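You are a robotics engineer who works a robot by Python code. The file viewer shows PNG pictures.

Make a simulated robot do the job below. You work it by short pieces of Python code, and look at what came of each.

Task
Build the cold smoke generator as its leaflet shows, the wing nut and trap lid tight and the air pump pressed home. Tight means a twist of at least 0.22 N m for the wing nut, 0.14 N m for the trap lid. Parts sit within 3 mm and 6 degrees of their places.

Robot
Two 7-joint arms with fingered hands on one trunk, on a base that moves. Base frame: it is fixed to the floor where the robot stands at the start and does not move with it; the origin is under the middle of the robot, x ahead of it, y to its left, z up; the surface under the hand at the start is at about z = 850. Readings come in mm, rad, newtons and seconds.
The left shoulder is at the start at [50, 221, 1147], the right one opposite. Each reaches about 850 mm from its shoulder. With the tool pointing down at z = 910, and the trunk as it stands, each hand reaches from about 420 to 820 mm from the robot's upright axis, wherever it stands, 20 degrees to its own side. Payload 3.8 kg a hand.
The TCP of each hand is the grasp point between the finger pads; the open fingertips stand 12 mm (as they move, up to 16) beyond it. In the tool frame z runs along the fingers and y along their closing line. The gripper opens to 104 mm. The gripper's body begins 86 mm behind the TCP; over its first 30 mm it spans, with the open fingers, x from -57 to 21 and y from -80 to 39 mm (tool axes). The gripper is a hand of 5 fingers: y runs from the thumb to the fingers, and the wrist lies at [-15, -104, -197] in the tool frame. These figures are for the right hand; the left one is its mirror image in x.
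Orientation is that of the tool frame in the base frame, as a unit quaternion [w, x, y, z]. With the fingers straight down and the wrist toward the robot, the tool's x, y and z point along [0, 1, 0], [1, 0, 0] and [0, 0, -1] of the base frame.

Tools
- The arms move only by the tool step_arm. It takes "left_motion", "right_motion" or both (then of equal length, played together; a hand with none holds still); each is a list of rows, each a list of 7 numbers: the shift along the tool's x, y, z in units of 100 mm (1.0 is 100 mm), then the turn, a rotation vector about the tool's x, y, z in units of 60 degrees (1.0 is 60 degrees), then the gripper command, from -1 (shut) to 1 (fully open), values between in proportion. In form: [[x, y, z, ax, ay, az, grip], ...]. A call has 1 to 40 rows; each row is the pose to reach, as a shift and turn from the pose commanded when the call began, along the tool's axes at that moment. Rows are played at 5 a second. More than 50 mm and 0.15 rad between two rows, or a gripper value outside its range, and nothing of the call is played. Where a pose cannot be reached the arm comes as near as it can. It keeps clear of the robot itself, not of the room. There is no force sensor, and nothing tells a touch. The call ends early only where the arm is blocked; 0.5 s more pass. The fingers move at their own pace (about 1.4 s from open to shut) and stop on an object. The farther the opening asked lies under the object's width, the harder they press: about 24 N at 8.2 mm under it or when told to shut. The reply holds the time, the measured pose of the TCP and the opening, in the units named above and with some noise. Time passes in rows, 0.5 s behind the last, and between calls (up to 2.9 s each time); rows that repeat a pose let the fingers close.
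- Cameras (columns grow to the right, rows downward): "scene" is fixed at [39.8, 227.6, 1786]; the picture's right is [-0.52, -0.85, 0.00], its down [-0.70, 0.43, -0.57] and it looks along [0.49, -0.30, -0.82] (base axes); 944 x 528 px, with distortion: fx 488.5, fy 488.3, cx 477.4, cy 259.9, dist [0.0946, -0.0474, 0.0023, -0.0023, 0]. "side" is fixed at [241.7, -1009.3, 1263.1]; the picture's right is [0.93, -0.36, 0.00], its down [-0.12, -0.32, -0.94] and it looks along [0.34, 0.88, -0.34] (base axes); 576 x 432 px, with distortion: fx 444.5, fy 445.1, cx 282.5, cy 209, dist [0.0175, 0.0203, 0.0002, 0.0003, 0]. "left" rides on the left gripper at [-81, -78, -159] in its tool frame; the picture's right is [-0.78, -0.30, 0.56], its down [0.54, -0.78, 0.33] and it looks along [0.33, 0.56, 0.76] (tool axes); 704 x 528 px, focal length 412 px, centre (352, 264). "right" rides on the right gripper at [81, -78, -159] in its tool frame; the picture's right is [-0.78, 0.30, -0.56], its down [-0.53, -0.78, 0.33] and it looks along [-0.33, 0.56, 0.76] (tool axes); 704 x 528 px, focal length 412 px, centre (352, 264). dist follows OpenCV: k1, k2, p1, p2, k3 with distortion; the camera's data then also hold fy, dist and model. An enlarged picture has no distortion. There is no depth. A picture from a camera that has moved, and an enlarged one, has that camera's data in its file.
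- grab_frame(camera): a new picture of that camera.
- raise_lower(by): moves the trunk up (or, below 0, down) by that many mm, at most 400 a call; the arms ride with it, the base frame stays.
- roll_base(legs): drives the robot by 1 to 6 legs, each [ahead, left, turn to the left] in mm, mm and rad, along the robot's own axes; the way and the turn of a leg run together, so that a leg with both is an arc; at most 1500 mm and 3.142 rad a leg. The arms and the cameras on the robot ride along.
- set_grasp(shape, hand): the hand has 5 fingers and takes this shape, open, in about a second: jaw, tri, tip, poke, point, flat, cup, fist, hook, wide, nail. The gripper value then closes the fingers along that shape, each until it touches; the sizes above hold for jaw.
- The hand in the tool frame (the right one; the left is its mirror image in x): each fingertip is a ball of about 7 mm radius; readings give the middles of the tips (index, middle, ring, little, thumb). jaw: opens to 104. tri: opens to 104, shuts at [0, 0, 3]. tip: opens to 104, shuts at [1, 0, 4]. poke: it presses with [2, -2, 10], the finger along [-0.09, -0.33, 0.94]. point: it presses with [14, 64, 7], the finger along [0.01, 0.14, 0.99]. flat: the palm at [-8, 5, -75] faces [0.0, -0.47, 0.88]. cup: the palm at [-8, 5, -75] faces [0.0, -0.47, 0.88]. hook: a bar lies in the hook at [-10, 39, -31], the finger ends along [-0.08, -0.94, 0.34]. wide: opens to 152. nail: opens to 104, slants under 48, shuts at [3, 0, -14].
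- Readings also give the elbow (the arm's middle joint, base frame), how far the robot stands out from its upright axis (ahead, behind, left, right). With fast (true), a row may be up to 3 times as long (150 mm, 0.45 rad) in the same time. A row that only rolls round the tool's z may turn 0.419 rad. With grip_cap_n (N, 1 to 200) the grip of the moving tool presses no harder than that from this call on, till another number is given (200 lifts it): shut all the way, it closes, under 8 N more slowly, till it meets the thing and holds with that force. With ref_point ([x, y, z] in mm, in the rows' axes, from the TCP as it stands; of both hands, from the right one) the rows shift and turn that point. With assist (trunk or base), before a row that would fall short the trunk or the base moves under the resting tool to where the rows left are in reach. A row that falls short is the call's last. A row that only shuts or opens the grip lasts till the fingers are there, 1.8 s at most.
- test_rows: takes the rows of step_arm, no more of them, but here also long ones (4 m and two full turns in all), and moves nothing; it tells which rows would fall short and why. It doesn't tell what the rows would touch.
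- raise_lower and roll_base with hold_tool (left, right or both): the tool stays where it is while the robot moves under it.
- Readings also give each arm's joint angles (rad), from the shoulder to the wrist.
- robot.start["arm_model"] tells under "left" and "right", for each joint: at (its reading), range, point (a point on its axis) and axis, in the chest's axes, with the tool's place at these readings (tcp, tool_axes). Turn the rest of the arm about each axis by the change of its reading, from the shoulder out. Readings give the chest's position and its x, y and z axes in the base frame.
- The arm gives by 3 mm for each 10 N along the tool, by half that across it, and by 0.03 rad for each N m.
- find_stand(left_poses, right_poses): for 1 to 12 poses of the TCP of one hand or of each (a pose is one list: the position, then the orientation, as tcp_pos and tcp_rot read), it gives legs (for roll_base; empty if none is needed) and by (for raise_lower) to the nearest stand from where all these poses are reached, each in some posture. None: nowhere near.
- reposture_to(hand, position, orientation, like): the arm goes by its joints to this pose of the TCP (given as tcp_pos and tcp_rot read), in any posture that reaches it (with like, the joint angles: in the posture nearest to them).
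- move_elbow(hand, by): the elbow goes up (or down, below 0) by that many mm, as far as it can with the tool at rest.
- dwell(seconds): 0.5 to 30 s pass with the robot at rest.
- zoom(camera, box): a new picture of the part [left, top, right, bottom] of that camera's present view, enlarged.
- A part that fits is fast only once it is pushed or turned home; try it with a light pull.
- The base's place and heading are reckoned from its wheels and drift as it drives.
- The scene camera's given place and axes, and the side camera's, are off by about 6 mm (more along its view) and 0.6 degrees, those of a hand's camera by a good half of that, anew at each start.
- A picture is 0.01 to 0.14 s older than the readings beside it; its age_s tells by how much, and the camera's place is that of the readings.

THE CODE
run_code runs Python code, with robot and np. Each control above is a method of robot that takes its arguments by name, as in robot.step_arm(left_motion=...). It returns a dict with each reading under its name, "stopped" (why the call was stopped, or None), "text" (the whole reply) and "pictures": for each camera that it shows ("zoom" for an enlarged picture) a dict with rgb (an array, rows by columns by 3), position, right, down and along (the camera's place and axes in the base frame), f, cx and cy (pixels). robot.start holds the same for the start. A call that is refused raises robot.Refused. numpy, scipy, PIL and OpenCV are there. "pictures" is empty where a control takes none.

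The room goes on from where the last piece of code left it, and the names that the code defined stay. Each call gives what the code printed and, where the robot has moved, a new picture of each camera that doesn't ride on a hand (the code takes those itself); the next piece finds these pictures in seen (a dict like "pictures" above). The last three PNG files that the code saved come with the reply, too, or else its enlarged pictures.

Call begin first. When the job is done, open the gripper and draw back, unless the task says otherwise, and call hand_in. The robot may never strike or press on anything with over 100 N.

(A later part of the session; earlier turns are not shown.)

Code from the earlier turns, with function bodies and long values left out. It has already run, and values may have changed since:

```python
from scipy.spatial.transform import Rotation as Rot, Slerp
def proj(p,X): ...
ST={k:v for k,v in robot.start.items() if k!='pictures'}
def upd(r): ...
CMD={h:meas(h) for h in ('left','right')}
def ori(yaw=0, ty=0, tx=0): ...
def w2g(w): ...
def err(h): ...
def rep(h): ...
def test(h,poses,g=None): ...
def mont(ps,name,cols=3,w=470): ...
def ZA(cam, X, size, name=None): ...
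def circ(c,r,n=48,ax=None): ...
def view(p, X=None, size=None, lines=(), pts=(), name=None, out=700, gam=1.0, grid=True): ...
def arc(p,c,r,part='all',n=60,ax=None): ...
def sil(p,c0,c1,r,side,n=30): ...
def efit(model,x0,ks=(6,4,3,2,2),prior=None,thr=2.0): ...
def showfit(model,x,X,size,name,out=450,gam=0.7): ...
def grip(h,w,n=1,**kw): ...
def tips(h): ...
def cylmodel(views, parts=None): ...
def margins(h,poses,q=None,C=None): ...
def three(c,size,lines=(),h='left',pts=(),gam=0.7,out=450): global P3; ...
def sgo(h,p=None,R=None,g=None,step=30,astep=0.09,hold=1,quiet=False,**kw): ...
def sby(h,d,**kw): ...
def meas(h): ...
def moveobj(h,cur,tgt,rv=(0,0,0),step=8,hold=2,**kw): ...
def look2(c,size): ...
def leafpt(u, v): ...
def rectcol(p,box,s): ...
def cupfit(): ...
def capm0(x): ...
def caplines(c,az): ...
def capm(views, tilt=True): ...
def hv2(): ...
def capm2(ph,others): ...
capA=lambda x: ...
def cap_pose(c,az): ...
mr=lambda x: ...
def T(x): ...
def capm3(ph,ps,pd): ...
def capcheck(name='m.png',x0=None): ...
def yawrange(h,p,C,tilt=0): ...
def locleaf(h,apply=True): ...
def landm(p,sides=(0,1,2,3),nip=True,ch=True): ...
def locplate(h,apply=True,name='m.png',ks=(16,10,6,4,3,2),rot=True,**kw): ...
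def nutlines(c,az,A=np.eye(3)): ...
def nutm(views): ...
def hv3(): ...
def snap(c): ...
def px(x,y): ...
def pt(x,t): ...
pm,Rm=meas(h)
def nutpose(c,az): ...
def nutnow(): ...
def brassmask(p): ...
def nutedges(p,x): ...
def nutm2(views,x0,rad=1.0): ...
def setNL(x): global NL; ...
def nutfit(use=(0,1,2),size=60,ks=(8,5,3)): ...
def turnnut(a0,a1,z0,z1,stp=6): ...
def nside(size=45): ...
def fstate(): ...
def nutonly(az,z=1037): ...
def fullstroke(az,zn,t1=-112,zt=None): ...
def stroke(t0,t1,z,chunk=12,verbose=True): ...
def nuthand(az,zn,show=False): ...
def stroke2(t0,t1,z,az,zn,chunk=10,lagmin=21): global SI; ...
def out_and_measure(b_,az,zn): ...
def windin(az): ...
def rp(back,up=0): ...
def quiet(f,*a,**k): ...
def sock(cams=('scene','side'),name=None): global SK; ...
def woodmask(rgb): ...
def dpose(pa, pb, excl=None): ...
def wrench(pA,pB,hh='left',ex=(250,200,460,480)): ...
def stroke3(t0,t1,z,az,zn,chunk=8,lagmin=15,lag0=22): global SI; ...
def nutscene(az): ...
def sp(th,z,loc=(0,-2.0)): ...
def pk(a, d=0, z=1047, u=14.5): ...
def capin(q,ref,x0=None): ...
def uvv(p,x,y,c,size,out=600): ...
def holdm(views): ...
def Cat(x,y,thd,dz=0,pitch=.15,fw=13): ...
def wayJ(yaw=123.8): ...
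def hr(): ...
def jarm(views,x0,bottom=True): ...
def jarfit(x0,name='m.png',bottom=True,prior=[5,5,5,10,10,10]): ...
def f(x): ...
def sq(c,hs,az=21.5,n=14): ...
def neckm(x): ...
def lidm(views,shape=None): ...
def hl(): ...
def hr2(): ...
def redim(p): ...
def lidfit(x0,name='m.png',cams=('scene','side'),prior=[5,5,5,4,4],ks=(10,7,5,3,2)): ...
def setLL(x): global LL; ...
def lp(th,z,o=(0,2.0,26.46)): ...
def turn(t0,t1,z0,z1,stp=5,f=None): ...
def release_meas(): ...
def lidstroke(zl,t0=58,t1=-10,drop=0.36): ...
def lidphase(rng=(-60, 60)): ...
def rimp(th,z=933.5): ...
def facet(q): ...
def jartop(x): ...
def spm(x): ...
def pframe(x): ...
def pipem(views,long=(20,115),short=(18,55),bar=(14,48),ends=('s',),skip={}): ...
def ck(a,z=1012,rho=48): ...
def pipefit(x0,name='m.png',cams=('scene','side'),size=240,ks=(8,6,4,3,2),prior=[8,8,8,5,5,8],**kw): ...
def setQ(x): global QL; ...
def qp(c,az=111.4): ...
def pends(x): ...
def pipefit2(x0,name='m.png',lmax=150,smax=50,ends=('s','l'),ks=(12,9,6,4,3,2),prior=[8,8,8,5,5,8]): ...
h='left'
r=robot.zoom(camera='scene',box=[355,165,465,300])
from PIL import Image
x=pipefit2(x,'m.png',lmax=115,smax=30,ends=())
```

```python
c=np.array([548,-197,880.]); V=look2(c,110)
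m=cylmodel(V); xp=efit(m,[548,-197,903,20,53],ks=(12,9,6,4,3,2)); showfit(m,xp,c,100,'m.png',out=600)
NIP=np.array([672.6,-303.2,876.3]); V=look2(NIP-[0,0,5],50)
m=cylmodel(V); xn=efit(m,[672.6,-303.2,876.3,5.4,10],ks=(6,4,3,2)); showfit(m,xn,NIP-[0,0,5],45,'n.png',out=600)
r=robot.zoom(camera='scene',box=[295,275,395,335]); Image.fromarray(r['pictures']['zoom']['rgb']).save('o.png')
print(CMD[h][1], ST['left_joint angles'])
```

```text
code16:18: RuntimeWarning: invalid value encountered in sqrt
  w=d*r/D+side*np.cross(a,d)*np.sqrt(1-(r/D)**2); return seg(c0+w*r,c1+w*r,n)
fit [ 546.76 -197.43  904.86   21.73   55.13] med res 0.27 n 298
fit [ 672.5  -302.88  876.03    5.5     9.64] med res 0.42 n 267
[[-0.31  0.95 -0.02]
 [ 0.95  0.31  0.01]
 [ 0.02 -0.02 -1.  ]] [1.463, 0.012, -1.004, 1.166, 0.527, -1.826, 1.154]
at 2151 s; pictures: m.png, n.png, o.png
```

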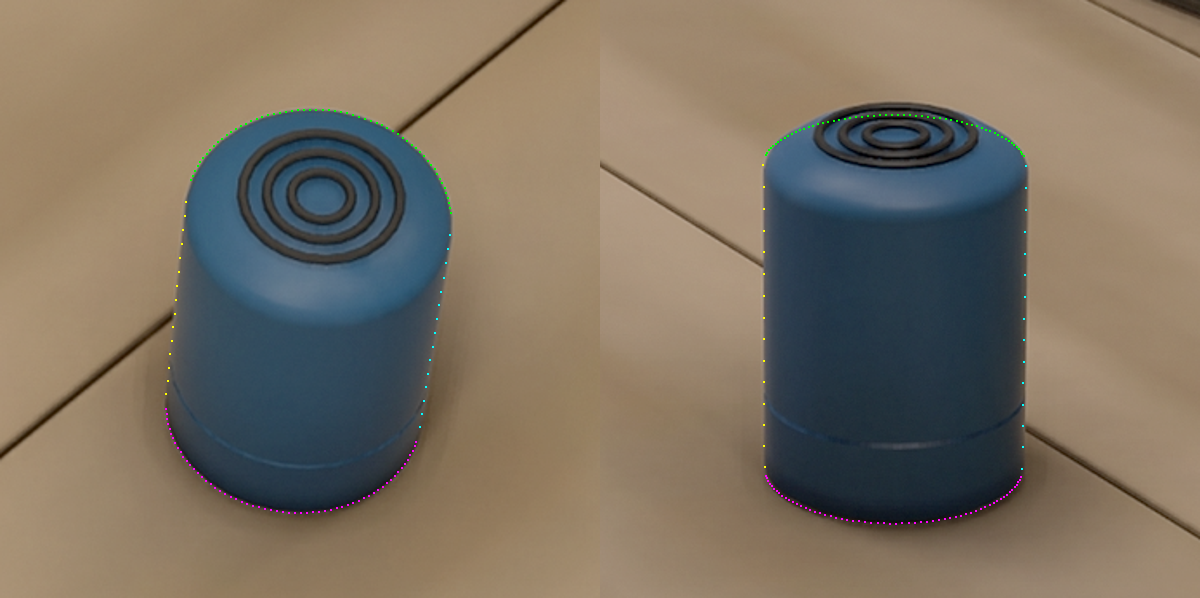

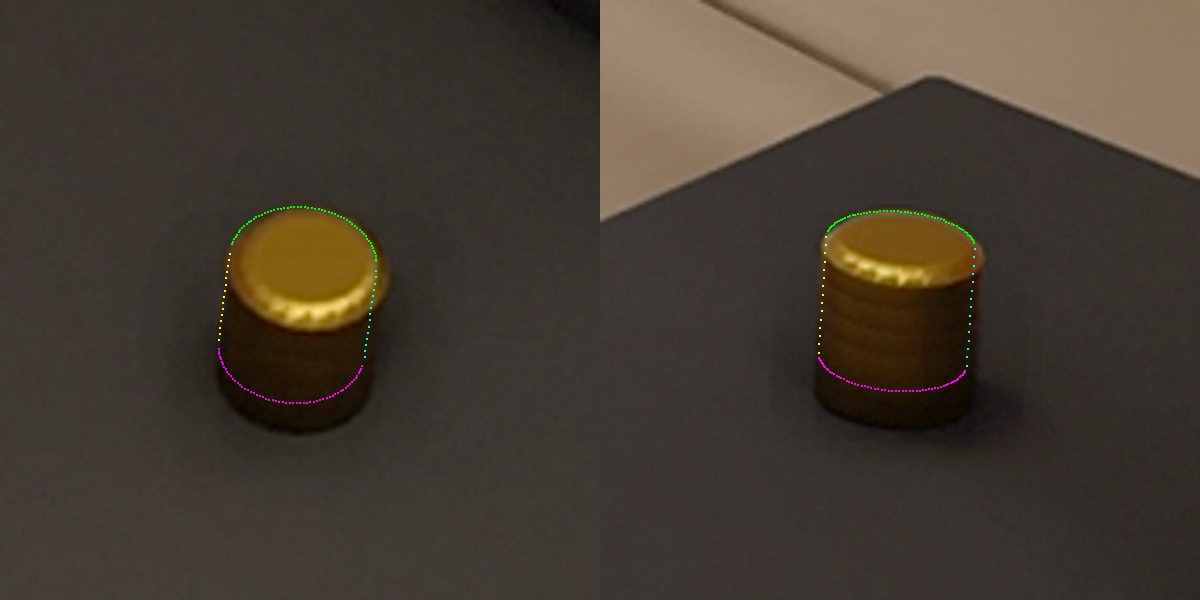

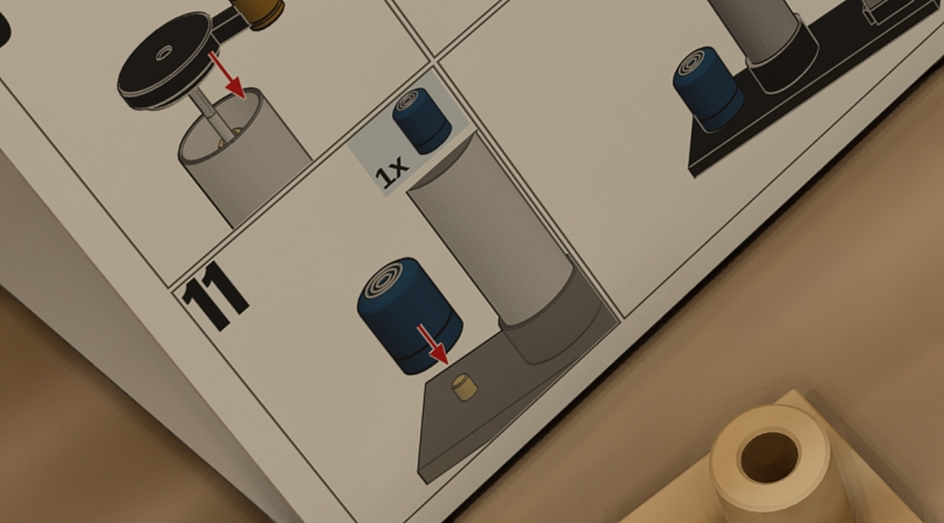

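```python
def nipm(x):
    o=[]; c=np.array([x[0],x[1],x[2]])
    for p in V:
        o+=[(p,arc(p,[x[0],x[1],x[4]],x[3],'front')),(p,sil(p,[x[0],x[1],x[4]+1],c,x[3],1,15)),(p,sil(p,[x[0],x[1],x[4]+1],c,x[3],-1,15)),(p,arc(p,c,x[3],'front'))]
    return o
xn=efit(nipm,[672.4,-303.3,874.7,6.05,863.5],ks=(3,2,2),thr=0.8); showfit(nipm,xn,NIP-[0,0,5],40,'n.png',out=600,gam=0.5)
Rp=ori(21.4)
print(margins(h,[([620,-250,1150],Rp),([547,-197,1050],Rp),([547,-197,950],Rp),([547,-197,890],Rp),([547,-197,940],Rp),([672,-303,940],Rp),([672,-303,900],Rp)]))
print(test(h,[([620,-250,1150],Rp),([547,-197,1050],Rp),([547,-197,950],Rp),([547,-197,890],Rp),([547,-197,940],Rp),([672,-303,940],Rp),([672,-303,900],Rp)]))
print(ST['trunk travel left (down, up)'],ST['chest position'],ST['robot x, y, heading'])
print(Rp)
```

```text
fit [ 672.38 -303.25  875.47    5.96  863.44] med res 0.24 n 300
[(0, 0.36), (0, 0.07), (0, 0.13), (0, 0.22), (0, 0.14), (0, 0.54), (0, 0.56)]
every row is in reach
left fingertips at the last pose, as now bent (base frame): [[700.0, -302.0, 897.0], [694.0, -285.0, 897.0], [658.0, -282.0, 957.0], [652.0, -272.0, 962.0], [649.0, -312.0, 899.0]]
[-316.0, 140.0] [126.2, -409.7, 1244.4] [139.8, -409.4, -0.057]
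[[-0.36  0.93  0.  ]
 [ 0.93  0.36  0.  ]
 [ 0.    0.   -1.  ]]
at 2151 s; pictures: scene, side, n.png
```

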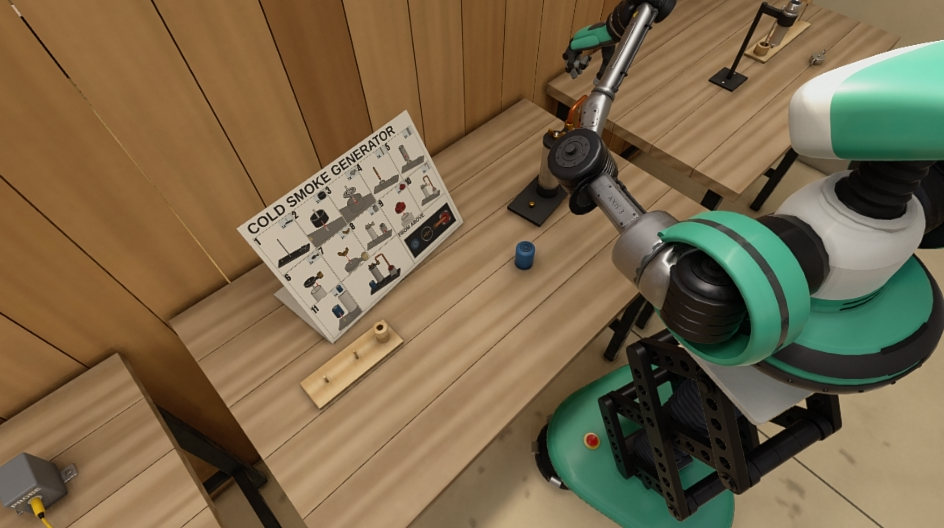

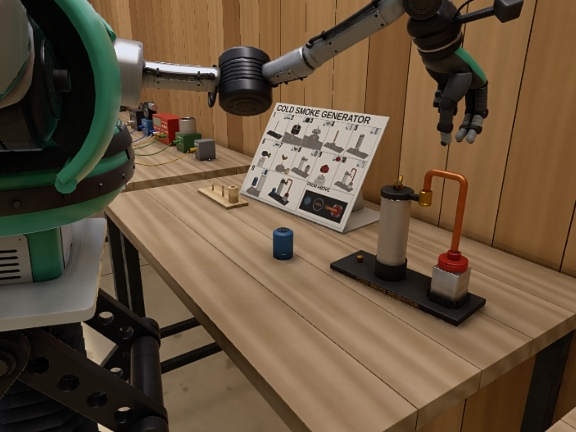

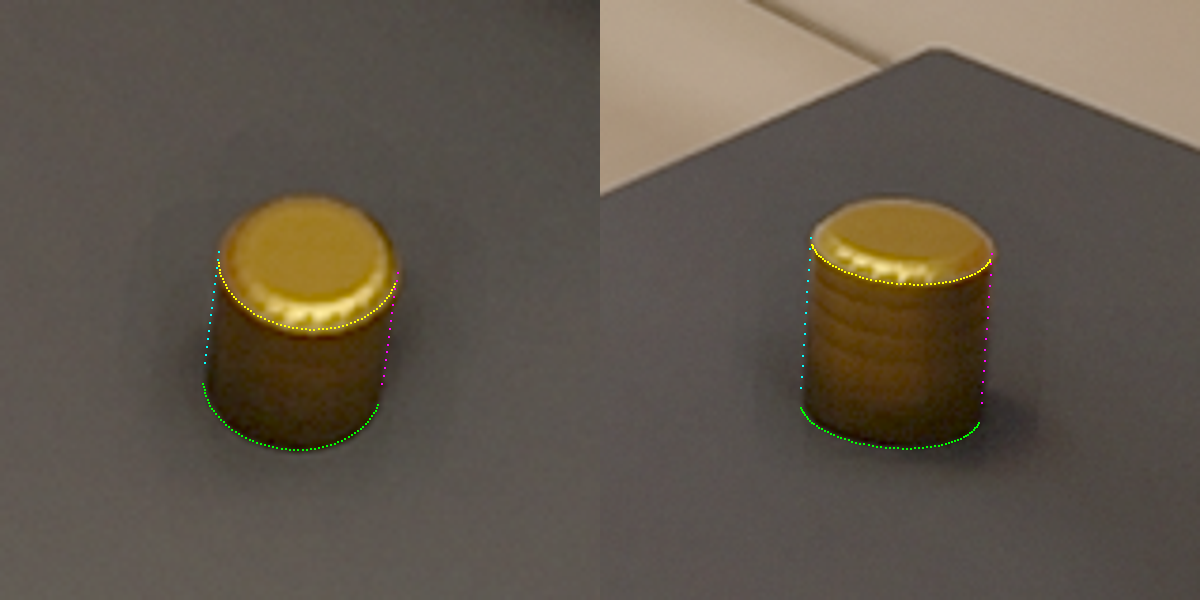

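```python
NIP=np.array([672.38,-303.25,876.5]); PU=np.array([546.76,-197.43])
sgo(h,[720,-440,1165],Rp,step=25)
sgo(h,[620,-250,1150],Rp,g=w2g(68),step=35)
print(ST['left_elbow'])
sgo(h,[*PU,990],Rp,step=30)
print(ST['left_elbow'],ST['left_joint angles'],ST['left_fingertips'])
```

```text
left pos [ 718.85 -440.17 1166.3 ] err [-1.15 -0.17  1.3 ] [-0.16 -0.03 -0.03] w 37.6 t 2152.6
left pos [ 620.24 -249.78 1150.1 ] err [0.24 0.22 0.1 ] [-0.22 -0.13 -0.03] w 65.4 t 2154.8
[388.0, 13.5, 1251.5]
left pos [ 545.08 -197.12  990.2 ] err [-1.68  0.31  0.2 ] [-0.22 -0.13 -0.03] w 65.4 t 2157.1
[300.2, 72.9, 1210.5] [1.306, 1.278, -1.452, 2.423, 0.723, -1.525, 1.607] [[-7.9, 40.1, 3.8], [9.2, 41.6, 3.4], [24.8, -6.4, -56.2], [36.0, -9.1, -60.8], [0.0, -41.6, 1.8]]
at 2157 s; pictures: scene, side
```

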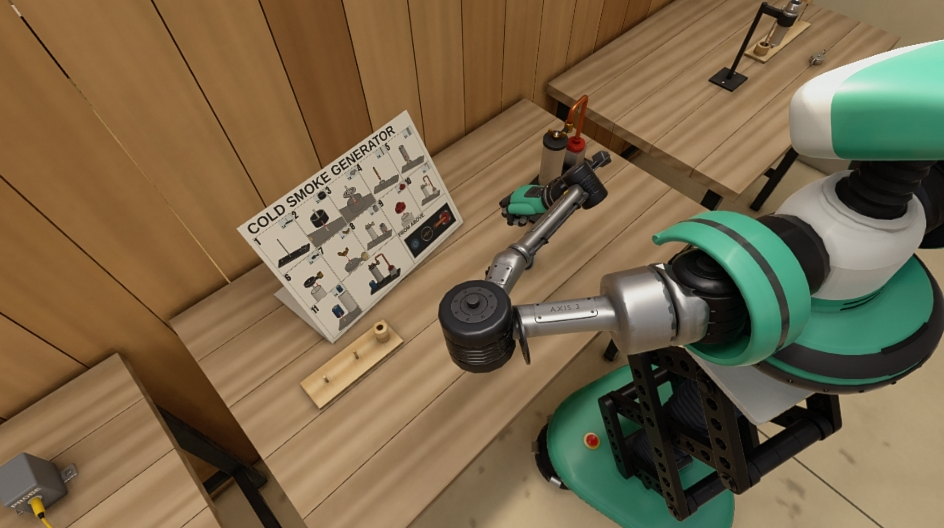

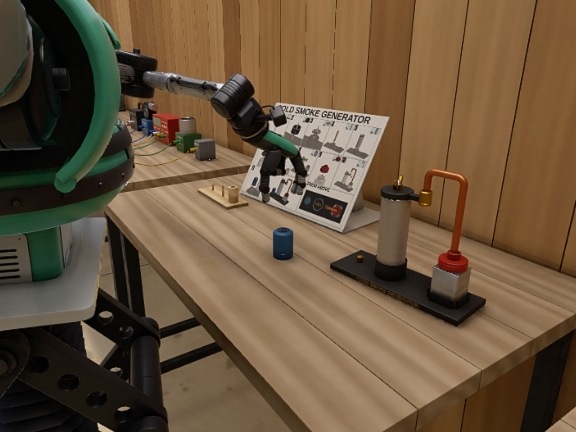

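```python
sgo(h,[*PU,930],Rp,step=20,hold=2)
c=np.array([*PU,885.])
V=[ZA('left',c,120)]
m=lambda x: cylmodel(V)([x[0],x[1],904.9,21.73,55])
xl=efit(m,PU,ks=(20,12,8,5,3)); ims=showfit(m,xl,c,120,None,out=450)
a=three(c,140,lines=[circ([*PU,903],21.7)]); mont(ims+a[1:],'m.png',3,450)
print(tips(h))
```

```text
left pos [ 544.78 -196.62  931.3 ] err [-1.98  0.81  1.3 ] [-0.16 -0.03 -0.03] w 65.4 t 2158.6
fit [ 547.08 -197.68] med res 0.32 n 150
[[ 585.   -189.37  927.5 ]
 [ 580.16 -172.9   927.85]
 [ 529.75 -175.7   987.43]
 [ 523.15 -166.24  992.  ]
 [ 506.04 -211.78  929.52]]
at 2159 s; pictures: scene, side, m.png
```

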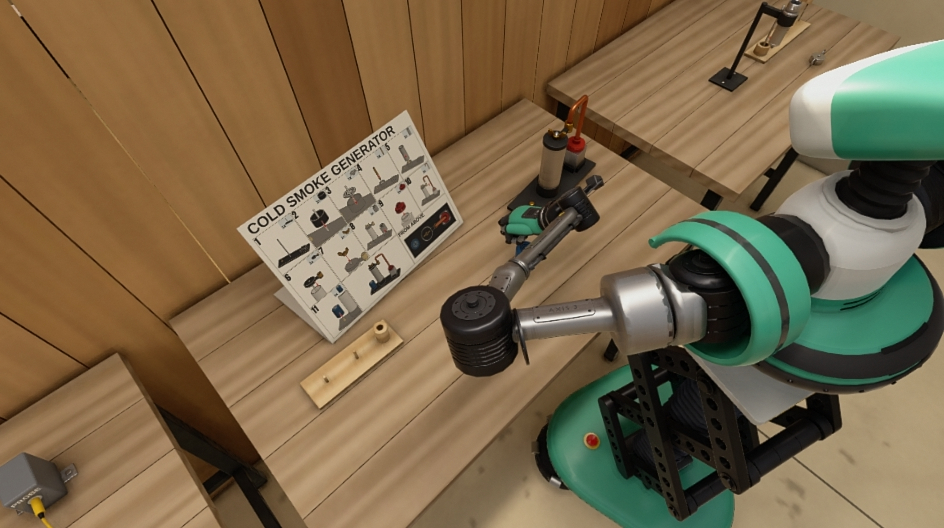

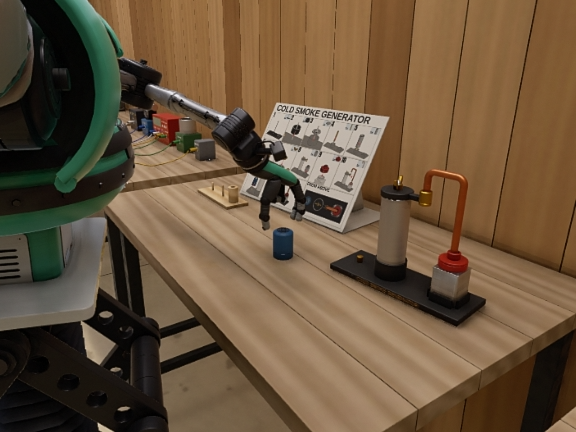

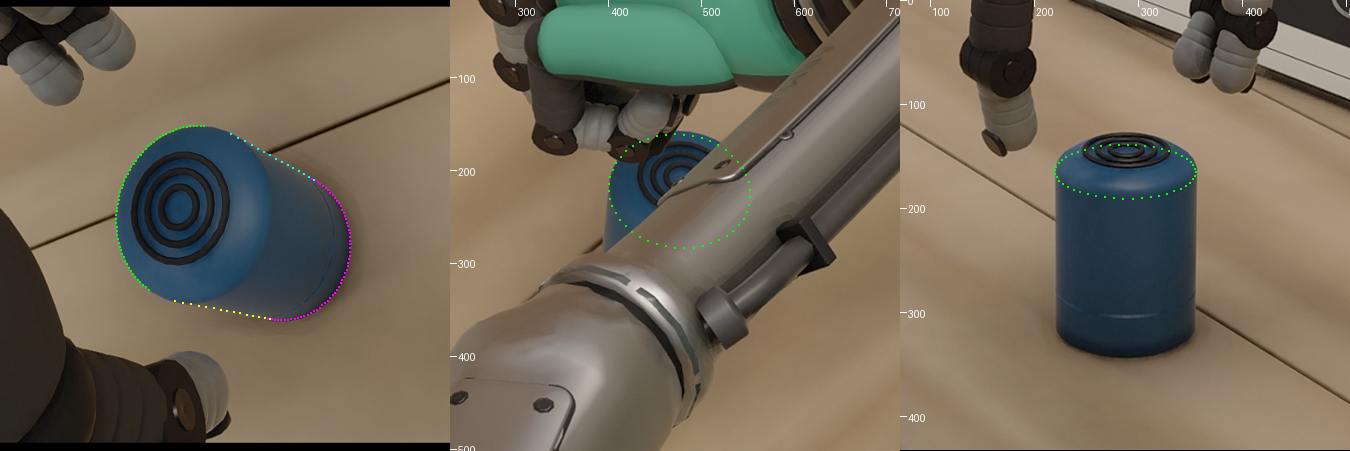

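```python
sgo(h,[548.3,-198.0,890],Rp,step=12,hold=2)
grip(h,52,n=2); grip(h,44,n=2); grip(h,36,n=3); rep(h)
a=three(c,110,lines=[circ([*PU,903],21.7)]); mont(a,'m.png',3,450)
```

```text
left pos [ 547.88 -196.71  891.5 ] err [-0.42  1.29  1.5 ] [-0.16 -0.03 -0.03] w 65.4 t 2160.3
left w 51.8 [[-9.1, 32.9, 3.9], [9.0, 33.4, 3.8], [25.6, -6.8, -54.9], [36.2, -8.7, -61.8], [0.1, -32.9, 3.1]]
left w 44.0 [[-8.9, 29.7, 4.8], [8.4, 29.9, 4.1], [25.6, -6.8, -54.9], [36.2, -7.7, -62.3], [-0.1, -30.3, 2.8]]
left w 37.8 [[-9.0, 26.1, 3.9], [8.9, 25.4, 3.4], [24.7, -5.9, -63.6], [36.2, -7.3, -68.7], [-0.8, -27.1, 3.2]]
left pos [ 547.88 -196.71  891.5 ] err [-0.42  1.29  1.5 ] [-0.16 -0.03 -0.03] w 37.8 t 2164.2
at 2164 s; pictures: scene, side, m.png
```

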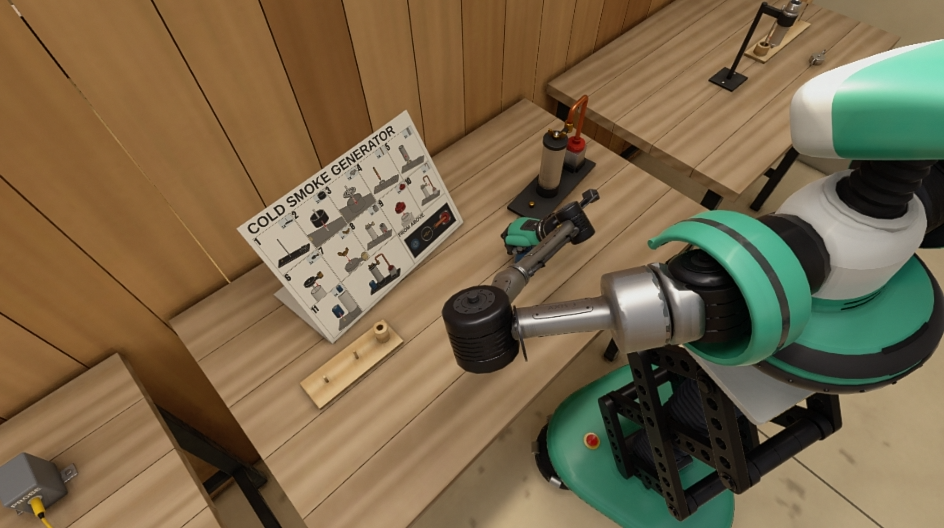

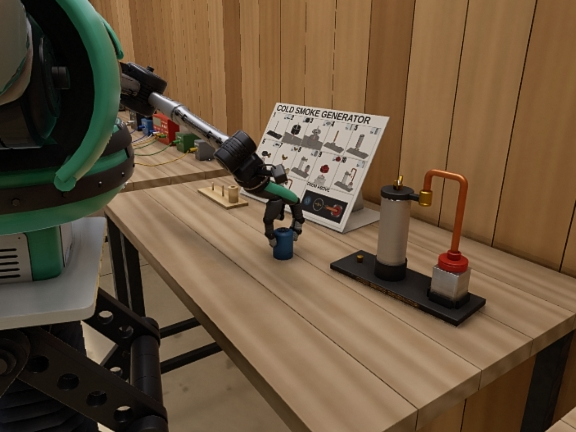

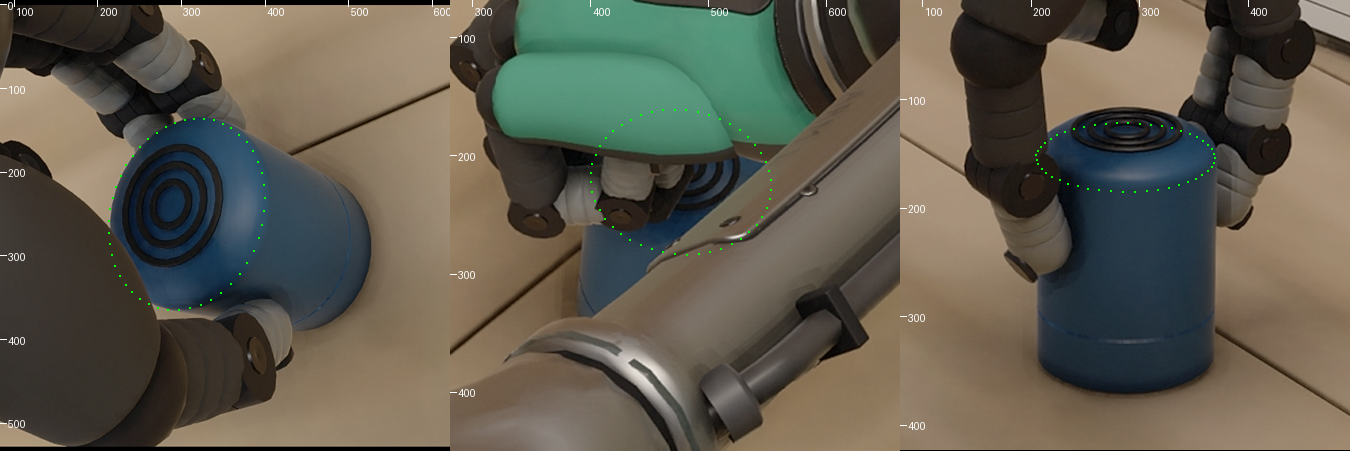

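```python
sby(h,[0,0,10],step=4,hold=2)
def pumpm(V):
    def m(x):
        A=Rot.from_rotvec(np.radians([x[3],x[4],0])).as_matrix(); c0=np.array(x[:3]); P=lambda z:c0+A[:,2]*z; o=[]
        for p,k in V:
            if k=='side':
                o+=[(p,arc(p,P(0.3),21.6,'front',ax=A)),(p,sil(p,P(2),P(24),21.73,1,12)),(p,sil(p,P(2),P(24),21.73,-1,12)),(p,circ(P(RZ),RR,ax=A) if False else arc(p,P(RZ),RR,'front',ax=A))]
            else:
                o+=[(p,arc(p,P(0.3),21.6,'front',ax=A)),(p,arc(p,P(RZ),RR,'front',ax=A))]
        return o
    return m
a=three(c+[0,0,10],110); mont(a,'m.png',3,450)
```

```text
left pos [ 547.48 -197.01  902.4 ] err [-0.82  0.99  2.4 ] [-0.16 -0.03 -0.03] w 37.0 t 2166.0
at 2166 s; pictures: scene, side, m.png
```

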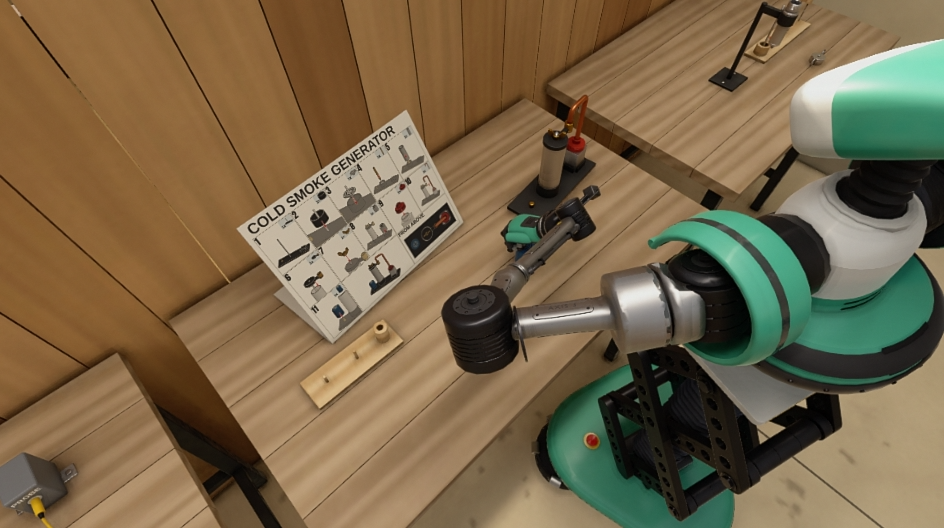

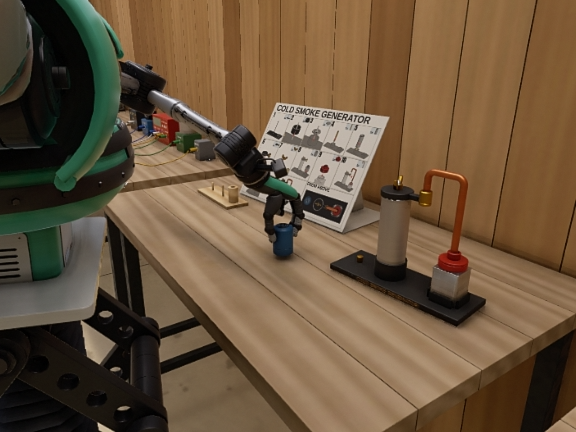

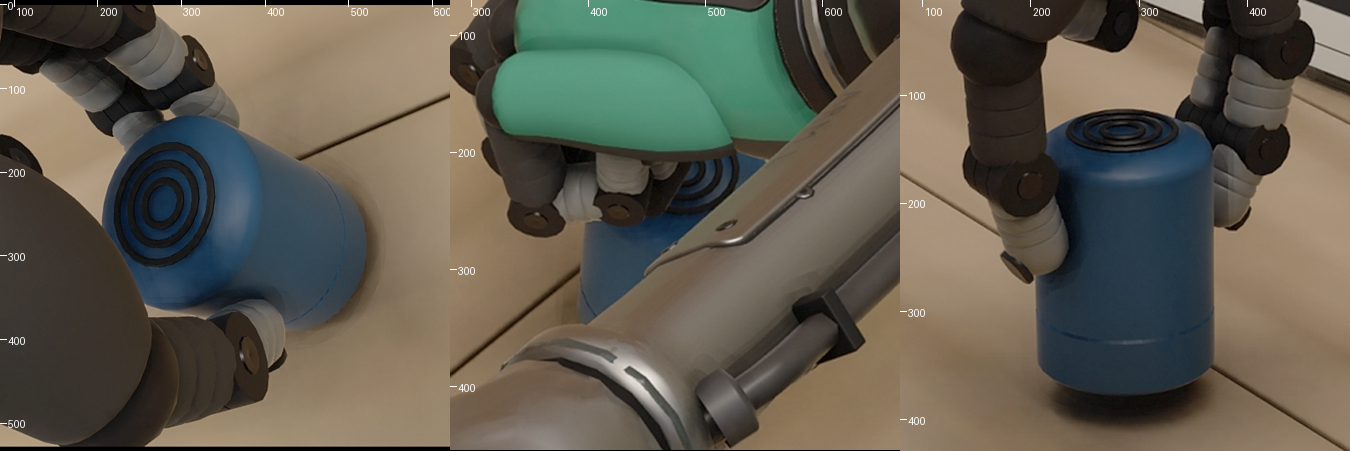

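```python
sby(h,[0,0,32],step=10,hold=0)
sgo(h,[*(NIP[:2]+25*Rp[:2,0]),932],Rp,step=15,hold=2)
c=meas(h)[0]+[0,0,-15]
a=three(c,130); mont(a,'m.png',3,450); print(ST['left_elbow'])
mont([view(ZA('side',c+[0,0,90],330),c+[0,0,90],330,out=600,gam=.7),view(ZA('scene',c+[0,0,90],330),c+[0,0,90],330,out=600,gam=.7)],'n.png',2,600)
```

```text
left pos [ 546.78 -197.21  933.3 ] err [-1.52  0.79  1.3 ] [-0.16 -0.03 -0.03] w 37.7 t 2167.5
left pos [ 663.03 -277.45  932.3 ] err [-0.23  2.53  0.3 ] [-0.16 -0.03 -0.03] w 37.8 t 2171.4
[400.4, -16.2, 1169.4]
at 2171 s; pictures: scene, side, m.png, n.png
```

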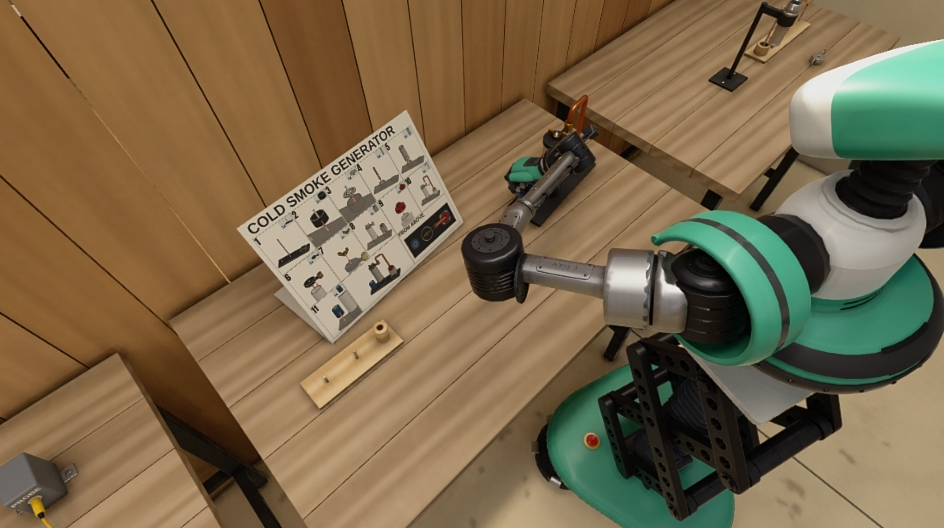

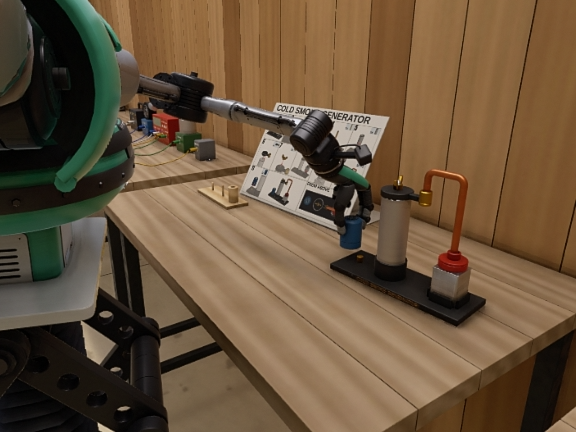

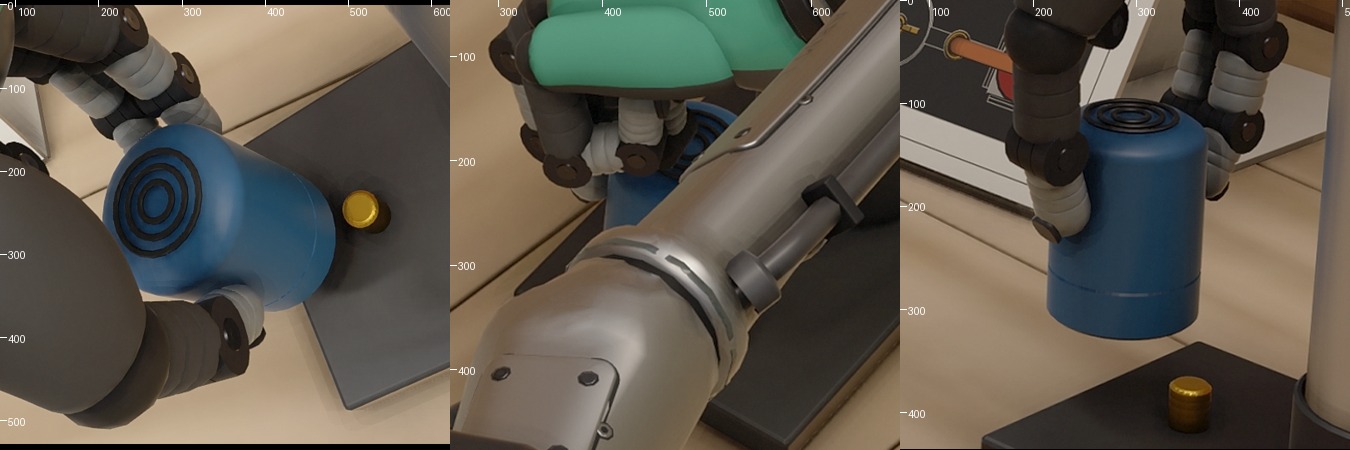

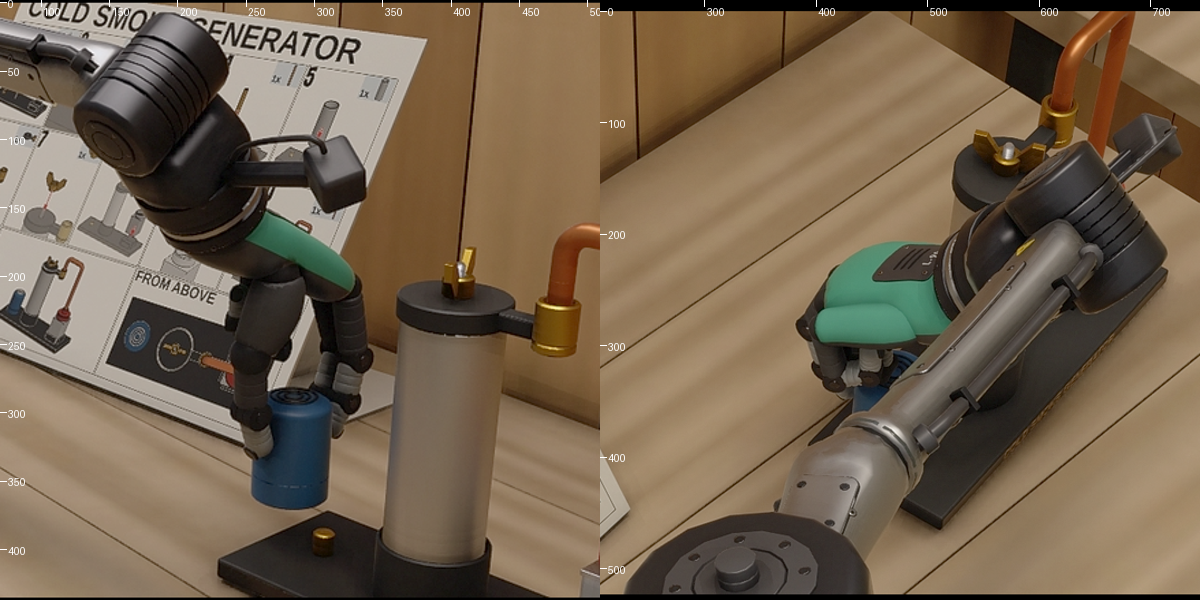

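```python
r=upd(robot.move_elbow(hand='left',by=-110)); print(r['text'][:300] if r else None); rep(h); print(ST['left_elbow'],ST['left_joint angles'])
a=three(c,130); mont(a,'m.png',3,450)
```

```text
clock: 2172.9
left_tcp_pos: [663.8, -278.5, 932.6]
left_tcp_rot: [0.001, 0.565, 0.825, -0.001]
left_gripper_width: 38.4
left_shape: tri
left_fingertips: [[-8.9, 24.7, 3.1], [9.1, 25.1, 2.6], [24.5, -3.7, -64.6], [37.5, -4.5, -70.3], [-0.3, -26.9, 3.2]]
left_joint angles: [0.761, 0.621, -0.885, 1.873
left pos [ 661.13 -278.15  932.6 ] err [-2.12  1.82  0.6 ] [-0.16 -0.03 -0.03] w 38.4 t 2172.9
[358.5, -47.6, 1065.5] [0.761, 0.621, -0.885, 1.873, 0.314, -1.642, 1.248]
at 2173 s; pictures: scene, side, m.png
```

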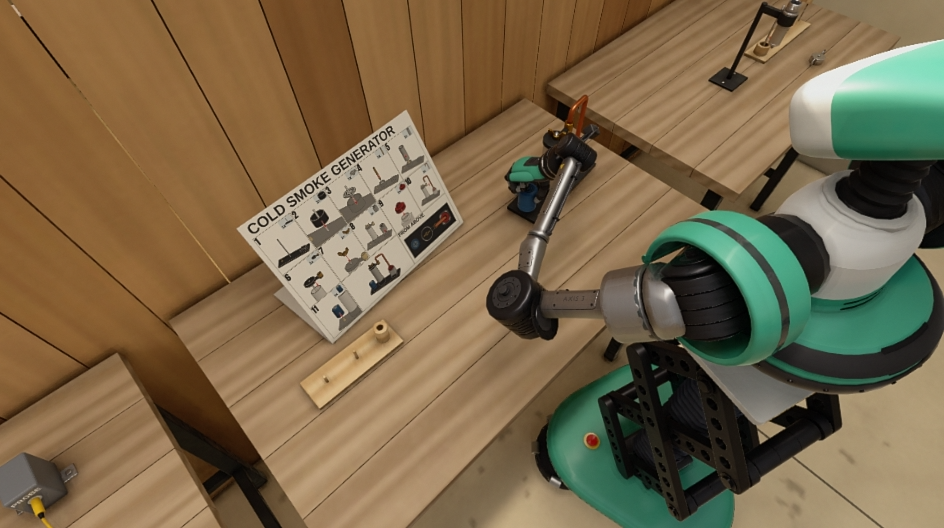

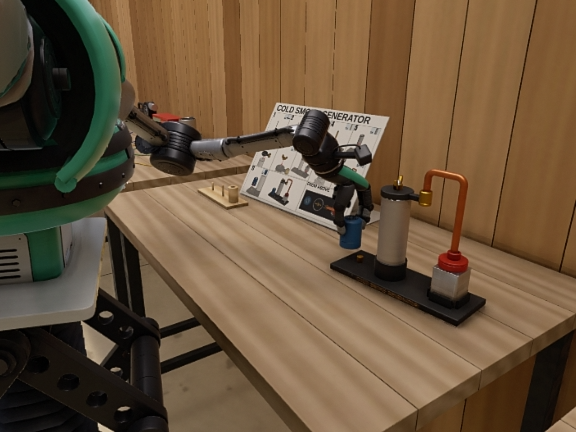

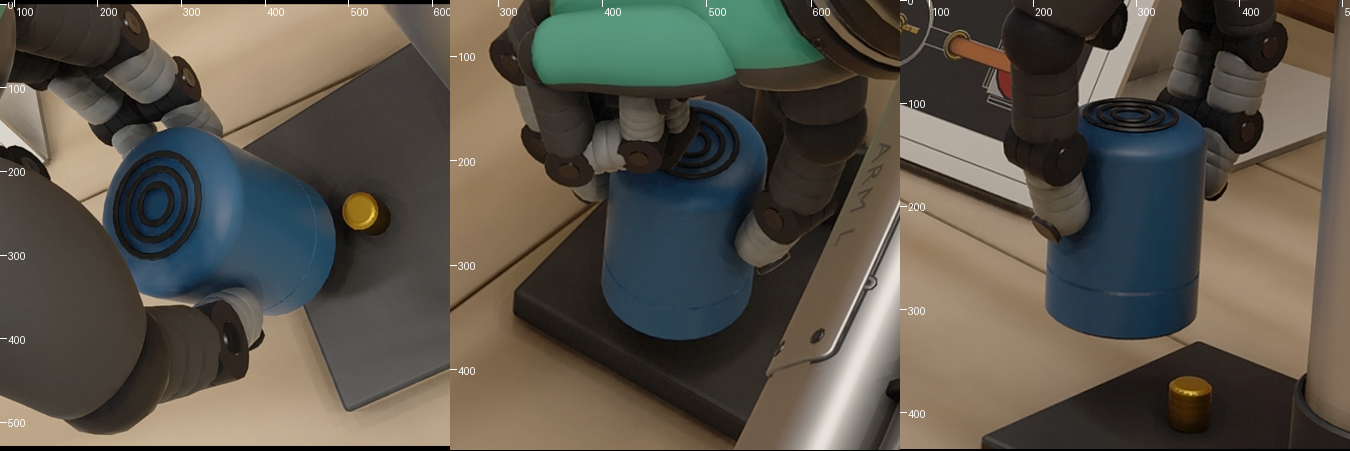

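```python
def pumpfit(x0,name='m.png',ks=(12,9,6,4,3,2),free=False):
    cc=np.array(x0[:3])+[0,0,22]; V=[ZA(cm,cc,110) for cm in ('scene','side')]
    def m(x):
        A=Rot.from_rotvec(np.radians([x[3],x[4],0])).as_matrix(); c0=np.array(x[:3]); P=lambda z:c0+A[:,2]*z; o=[]; r=21.73
        for i,p in enumerate(V):
            o.append((p,arc(p,P(0),r,(-70,70),ax=A,n=30)))
            for s in (1,-1):
                S=sil(p,P(2),P(48),r,s,24)
                uv=proj(p,S); right=uv[:,0].mean()>proj(p,np.array([P(25)]))[0,0]
                if not free:
                    if i==0: S=S[:6] if right else S[:22]
                    else: S=S[:22] if right else S[:12]
                o.append((p,S))
            if i==0 and not free: o.append((p,sil(p,P(44),P(50),r,SR0,4)))
        return o
    global SR0
    p=V[0]; SR0=1 if proj(p,sil(p,cc,cc+[0,0,5],21.7,1,3))[:,0].mean()>proj(p,np.array([cc]))[0,0] else -1
    x=efit(m,x0,ks=ks,prior=[8,8,8,5,5]); showfit(m,x,cc,100,name,out=650); print('bottom vs nipple top',x[:3]-NIP,'vs tcp',x[:3]-meas(h)[0]); return x
pm=meas(h)[0]; xq=pumpfit([pm[0]-1,pm[1],pm[2]-41.5,0,0])
```

```text
Traceback (most recent call last):
  File "code226", line 19, in <module>
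    pm=meas(h)[0]; xq=pumpfit([pm[0]-1,pm[1],pm[2]-41.5,0,0])
                      ~~~~~~~^^^^^^^^^^^^^^^^^^^^^^^^^^^^^^^^
  File "code226", line 17, in pumpfit
    p=V[0]; SR0=1 if proj(p,sil(p,cc,cc+[0,0,5],21.7,1,3))[:,0].mean()>proj(p,np.array([cc]))[0,0] else -1
                                                                       ~~~~~~~~~~~~~~~~~~~~~~^^^^^
IndexError: too many indices for array: array is 1-dimensional, but 2 were indexed
at 2173 s; pictures: 2781_zoom.png, 2782_zoom.png
```

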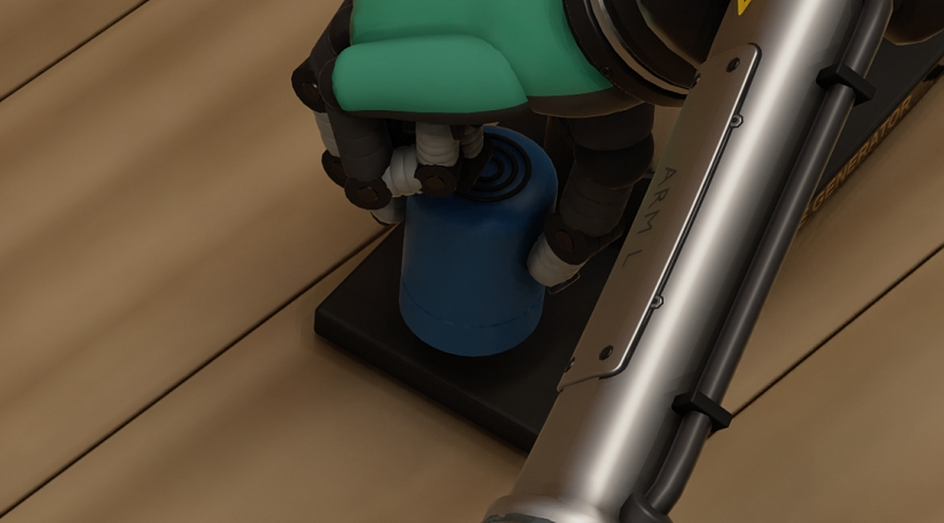

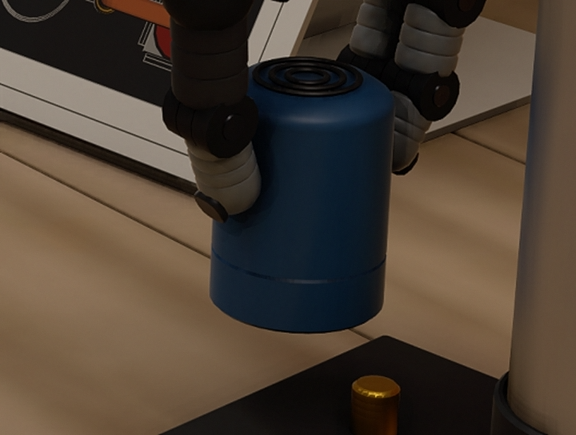

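```python
def pumpfit(x0,name='m.png',ks=(12,9,6,4,3,2),free=False):
    cc=np.array(x0[:3])+[0,0,22]; V=[ZA(cm,cc,110) for cm in ('scene','side')]
    SR=[1 if proj(p,sil(p,cc,cc+[0,0,5],21.7,1,3))[:,0].mean()>proj(p,sil(p,cc,cc+[0,0,5],21.7,-1,3))[:,0].mean() else -1 for p in V]
    def m(x):
        A=Rot.from_rotvec(np.radians([x[3],x[4],0])).as_matrix(); c0=np.array(x[:3]); P=lambda z:c0+A[:,2]*z; o=[]; r=21.73
        for i,p in enumerate(V):
            o.append((p,arc(p,P(0),r,(-70,70),ax=A,n=30)))
            if free: L=[(1,3,48),(-1,3,48)]
            elif i==0: L=[(1,3,12),(1,44,50),(-1,3,44)]
            else: L=[(1,3,48),(-1,3,22)]
            for s,a,b in L: o.append((p,sil(p,P(a),P(b),r,s*SR[i],max(4,int((b-a)/2)))))
        return o
    x=efit(m,x0,ks=ks,prior=[8,8,8,5,5]); showfit(m,x,cc,100,name,out=650); print('bottom vs nipple top',x[:3]-NIP,'vs tcp',x[:3]-meas(h)[0]); return x
pm=meas(h)[0]; xq=pumpfit([pm[0]-1,pm[1],pm[2]-41.5,0,0])
```

```text
fit [ 662.1  -279.2   891.75   -0.02   -0.12] med res 0.27 n 123
bottom vs nipple top [-10.28  24.05  15.25] vs tcp [  0.96  -1.05 -40.85]
at 2173 s; pictures: m.png
```

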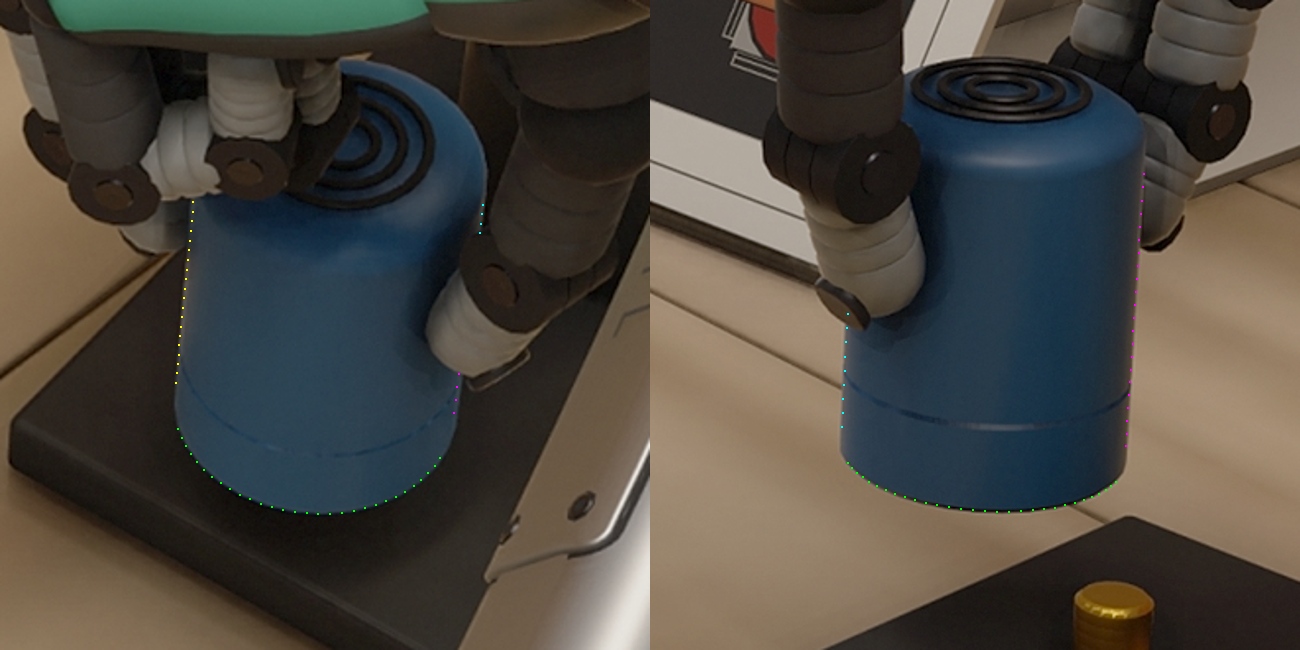

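```python
moveobj(h,xq[:3],[*NIP[:2],891],step=8,hold=1); sby(h,[0,0,-9.5],step=4,hold=3)
xq=pumpfit([*NIP[:2],881.5,0,0]); print(ST['left_elbow'])
c=meas(h)[0]
mont([view(ZA('side',c+[0,0,70],330),c+[0,0,70],330,out=600,gam=.7),view(ZA('scene',c+[0,0,70],330),c+[0,0,70],330,out=600,gam=.7)],'n.png',2,600)
```

```text
left pos [ 672.71 -303.91  923.4 ] err [-0.83  0.11  1.65] [-0.16 -0.03 -0.03] w 38.4 t 2175.9
fit [ 672.28 -303.86  881.49   -0.56    0.68] med res 0.25 n 122
bottom vs nipple top [-0.1  -0.61  4.99] vs tcp [ -0.44   0.05 -41.91]
[375.6, -72.4, 1060.6]
at 2176 s; pictures: scene, side, m.png, n.png
```

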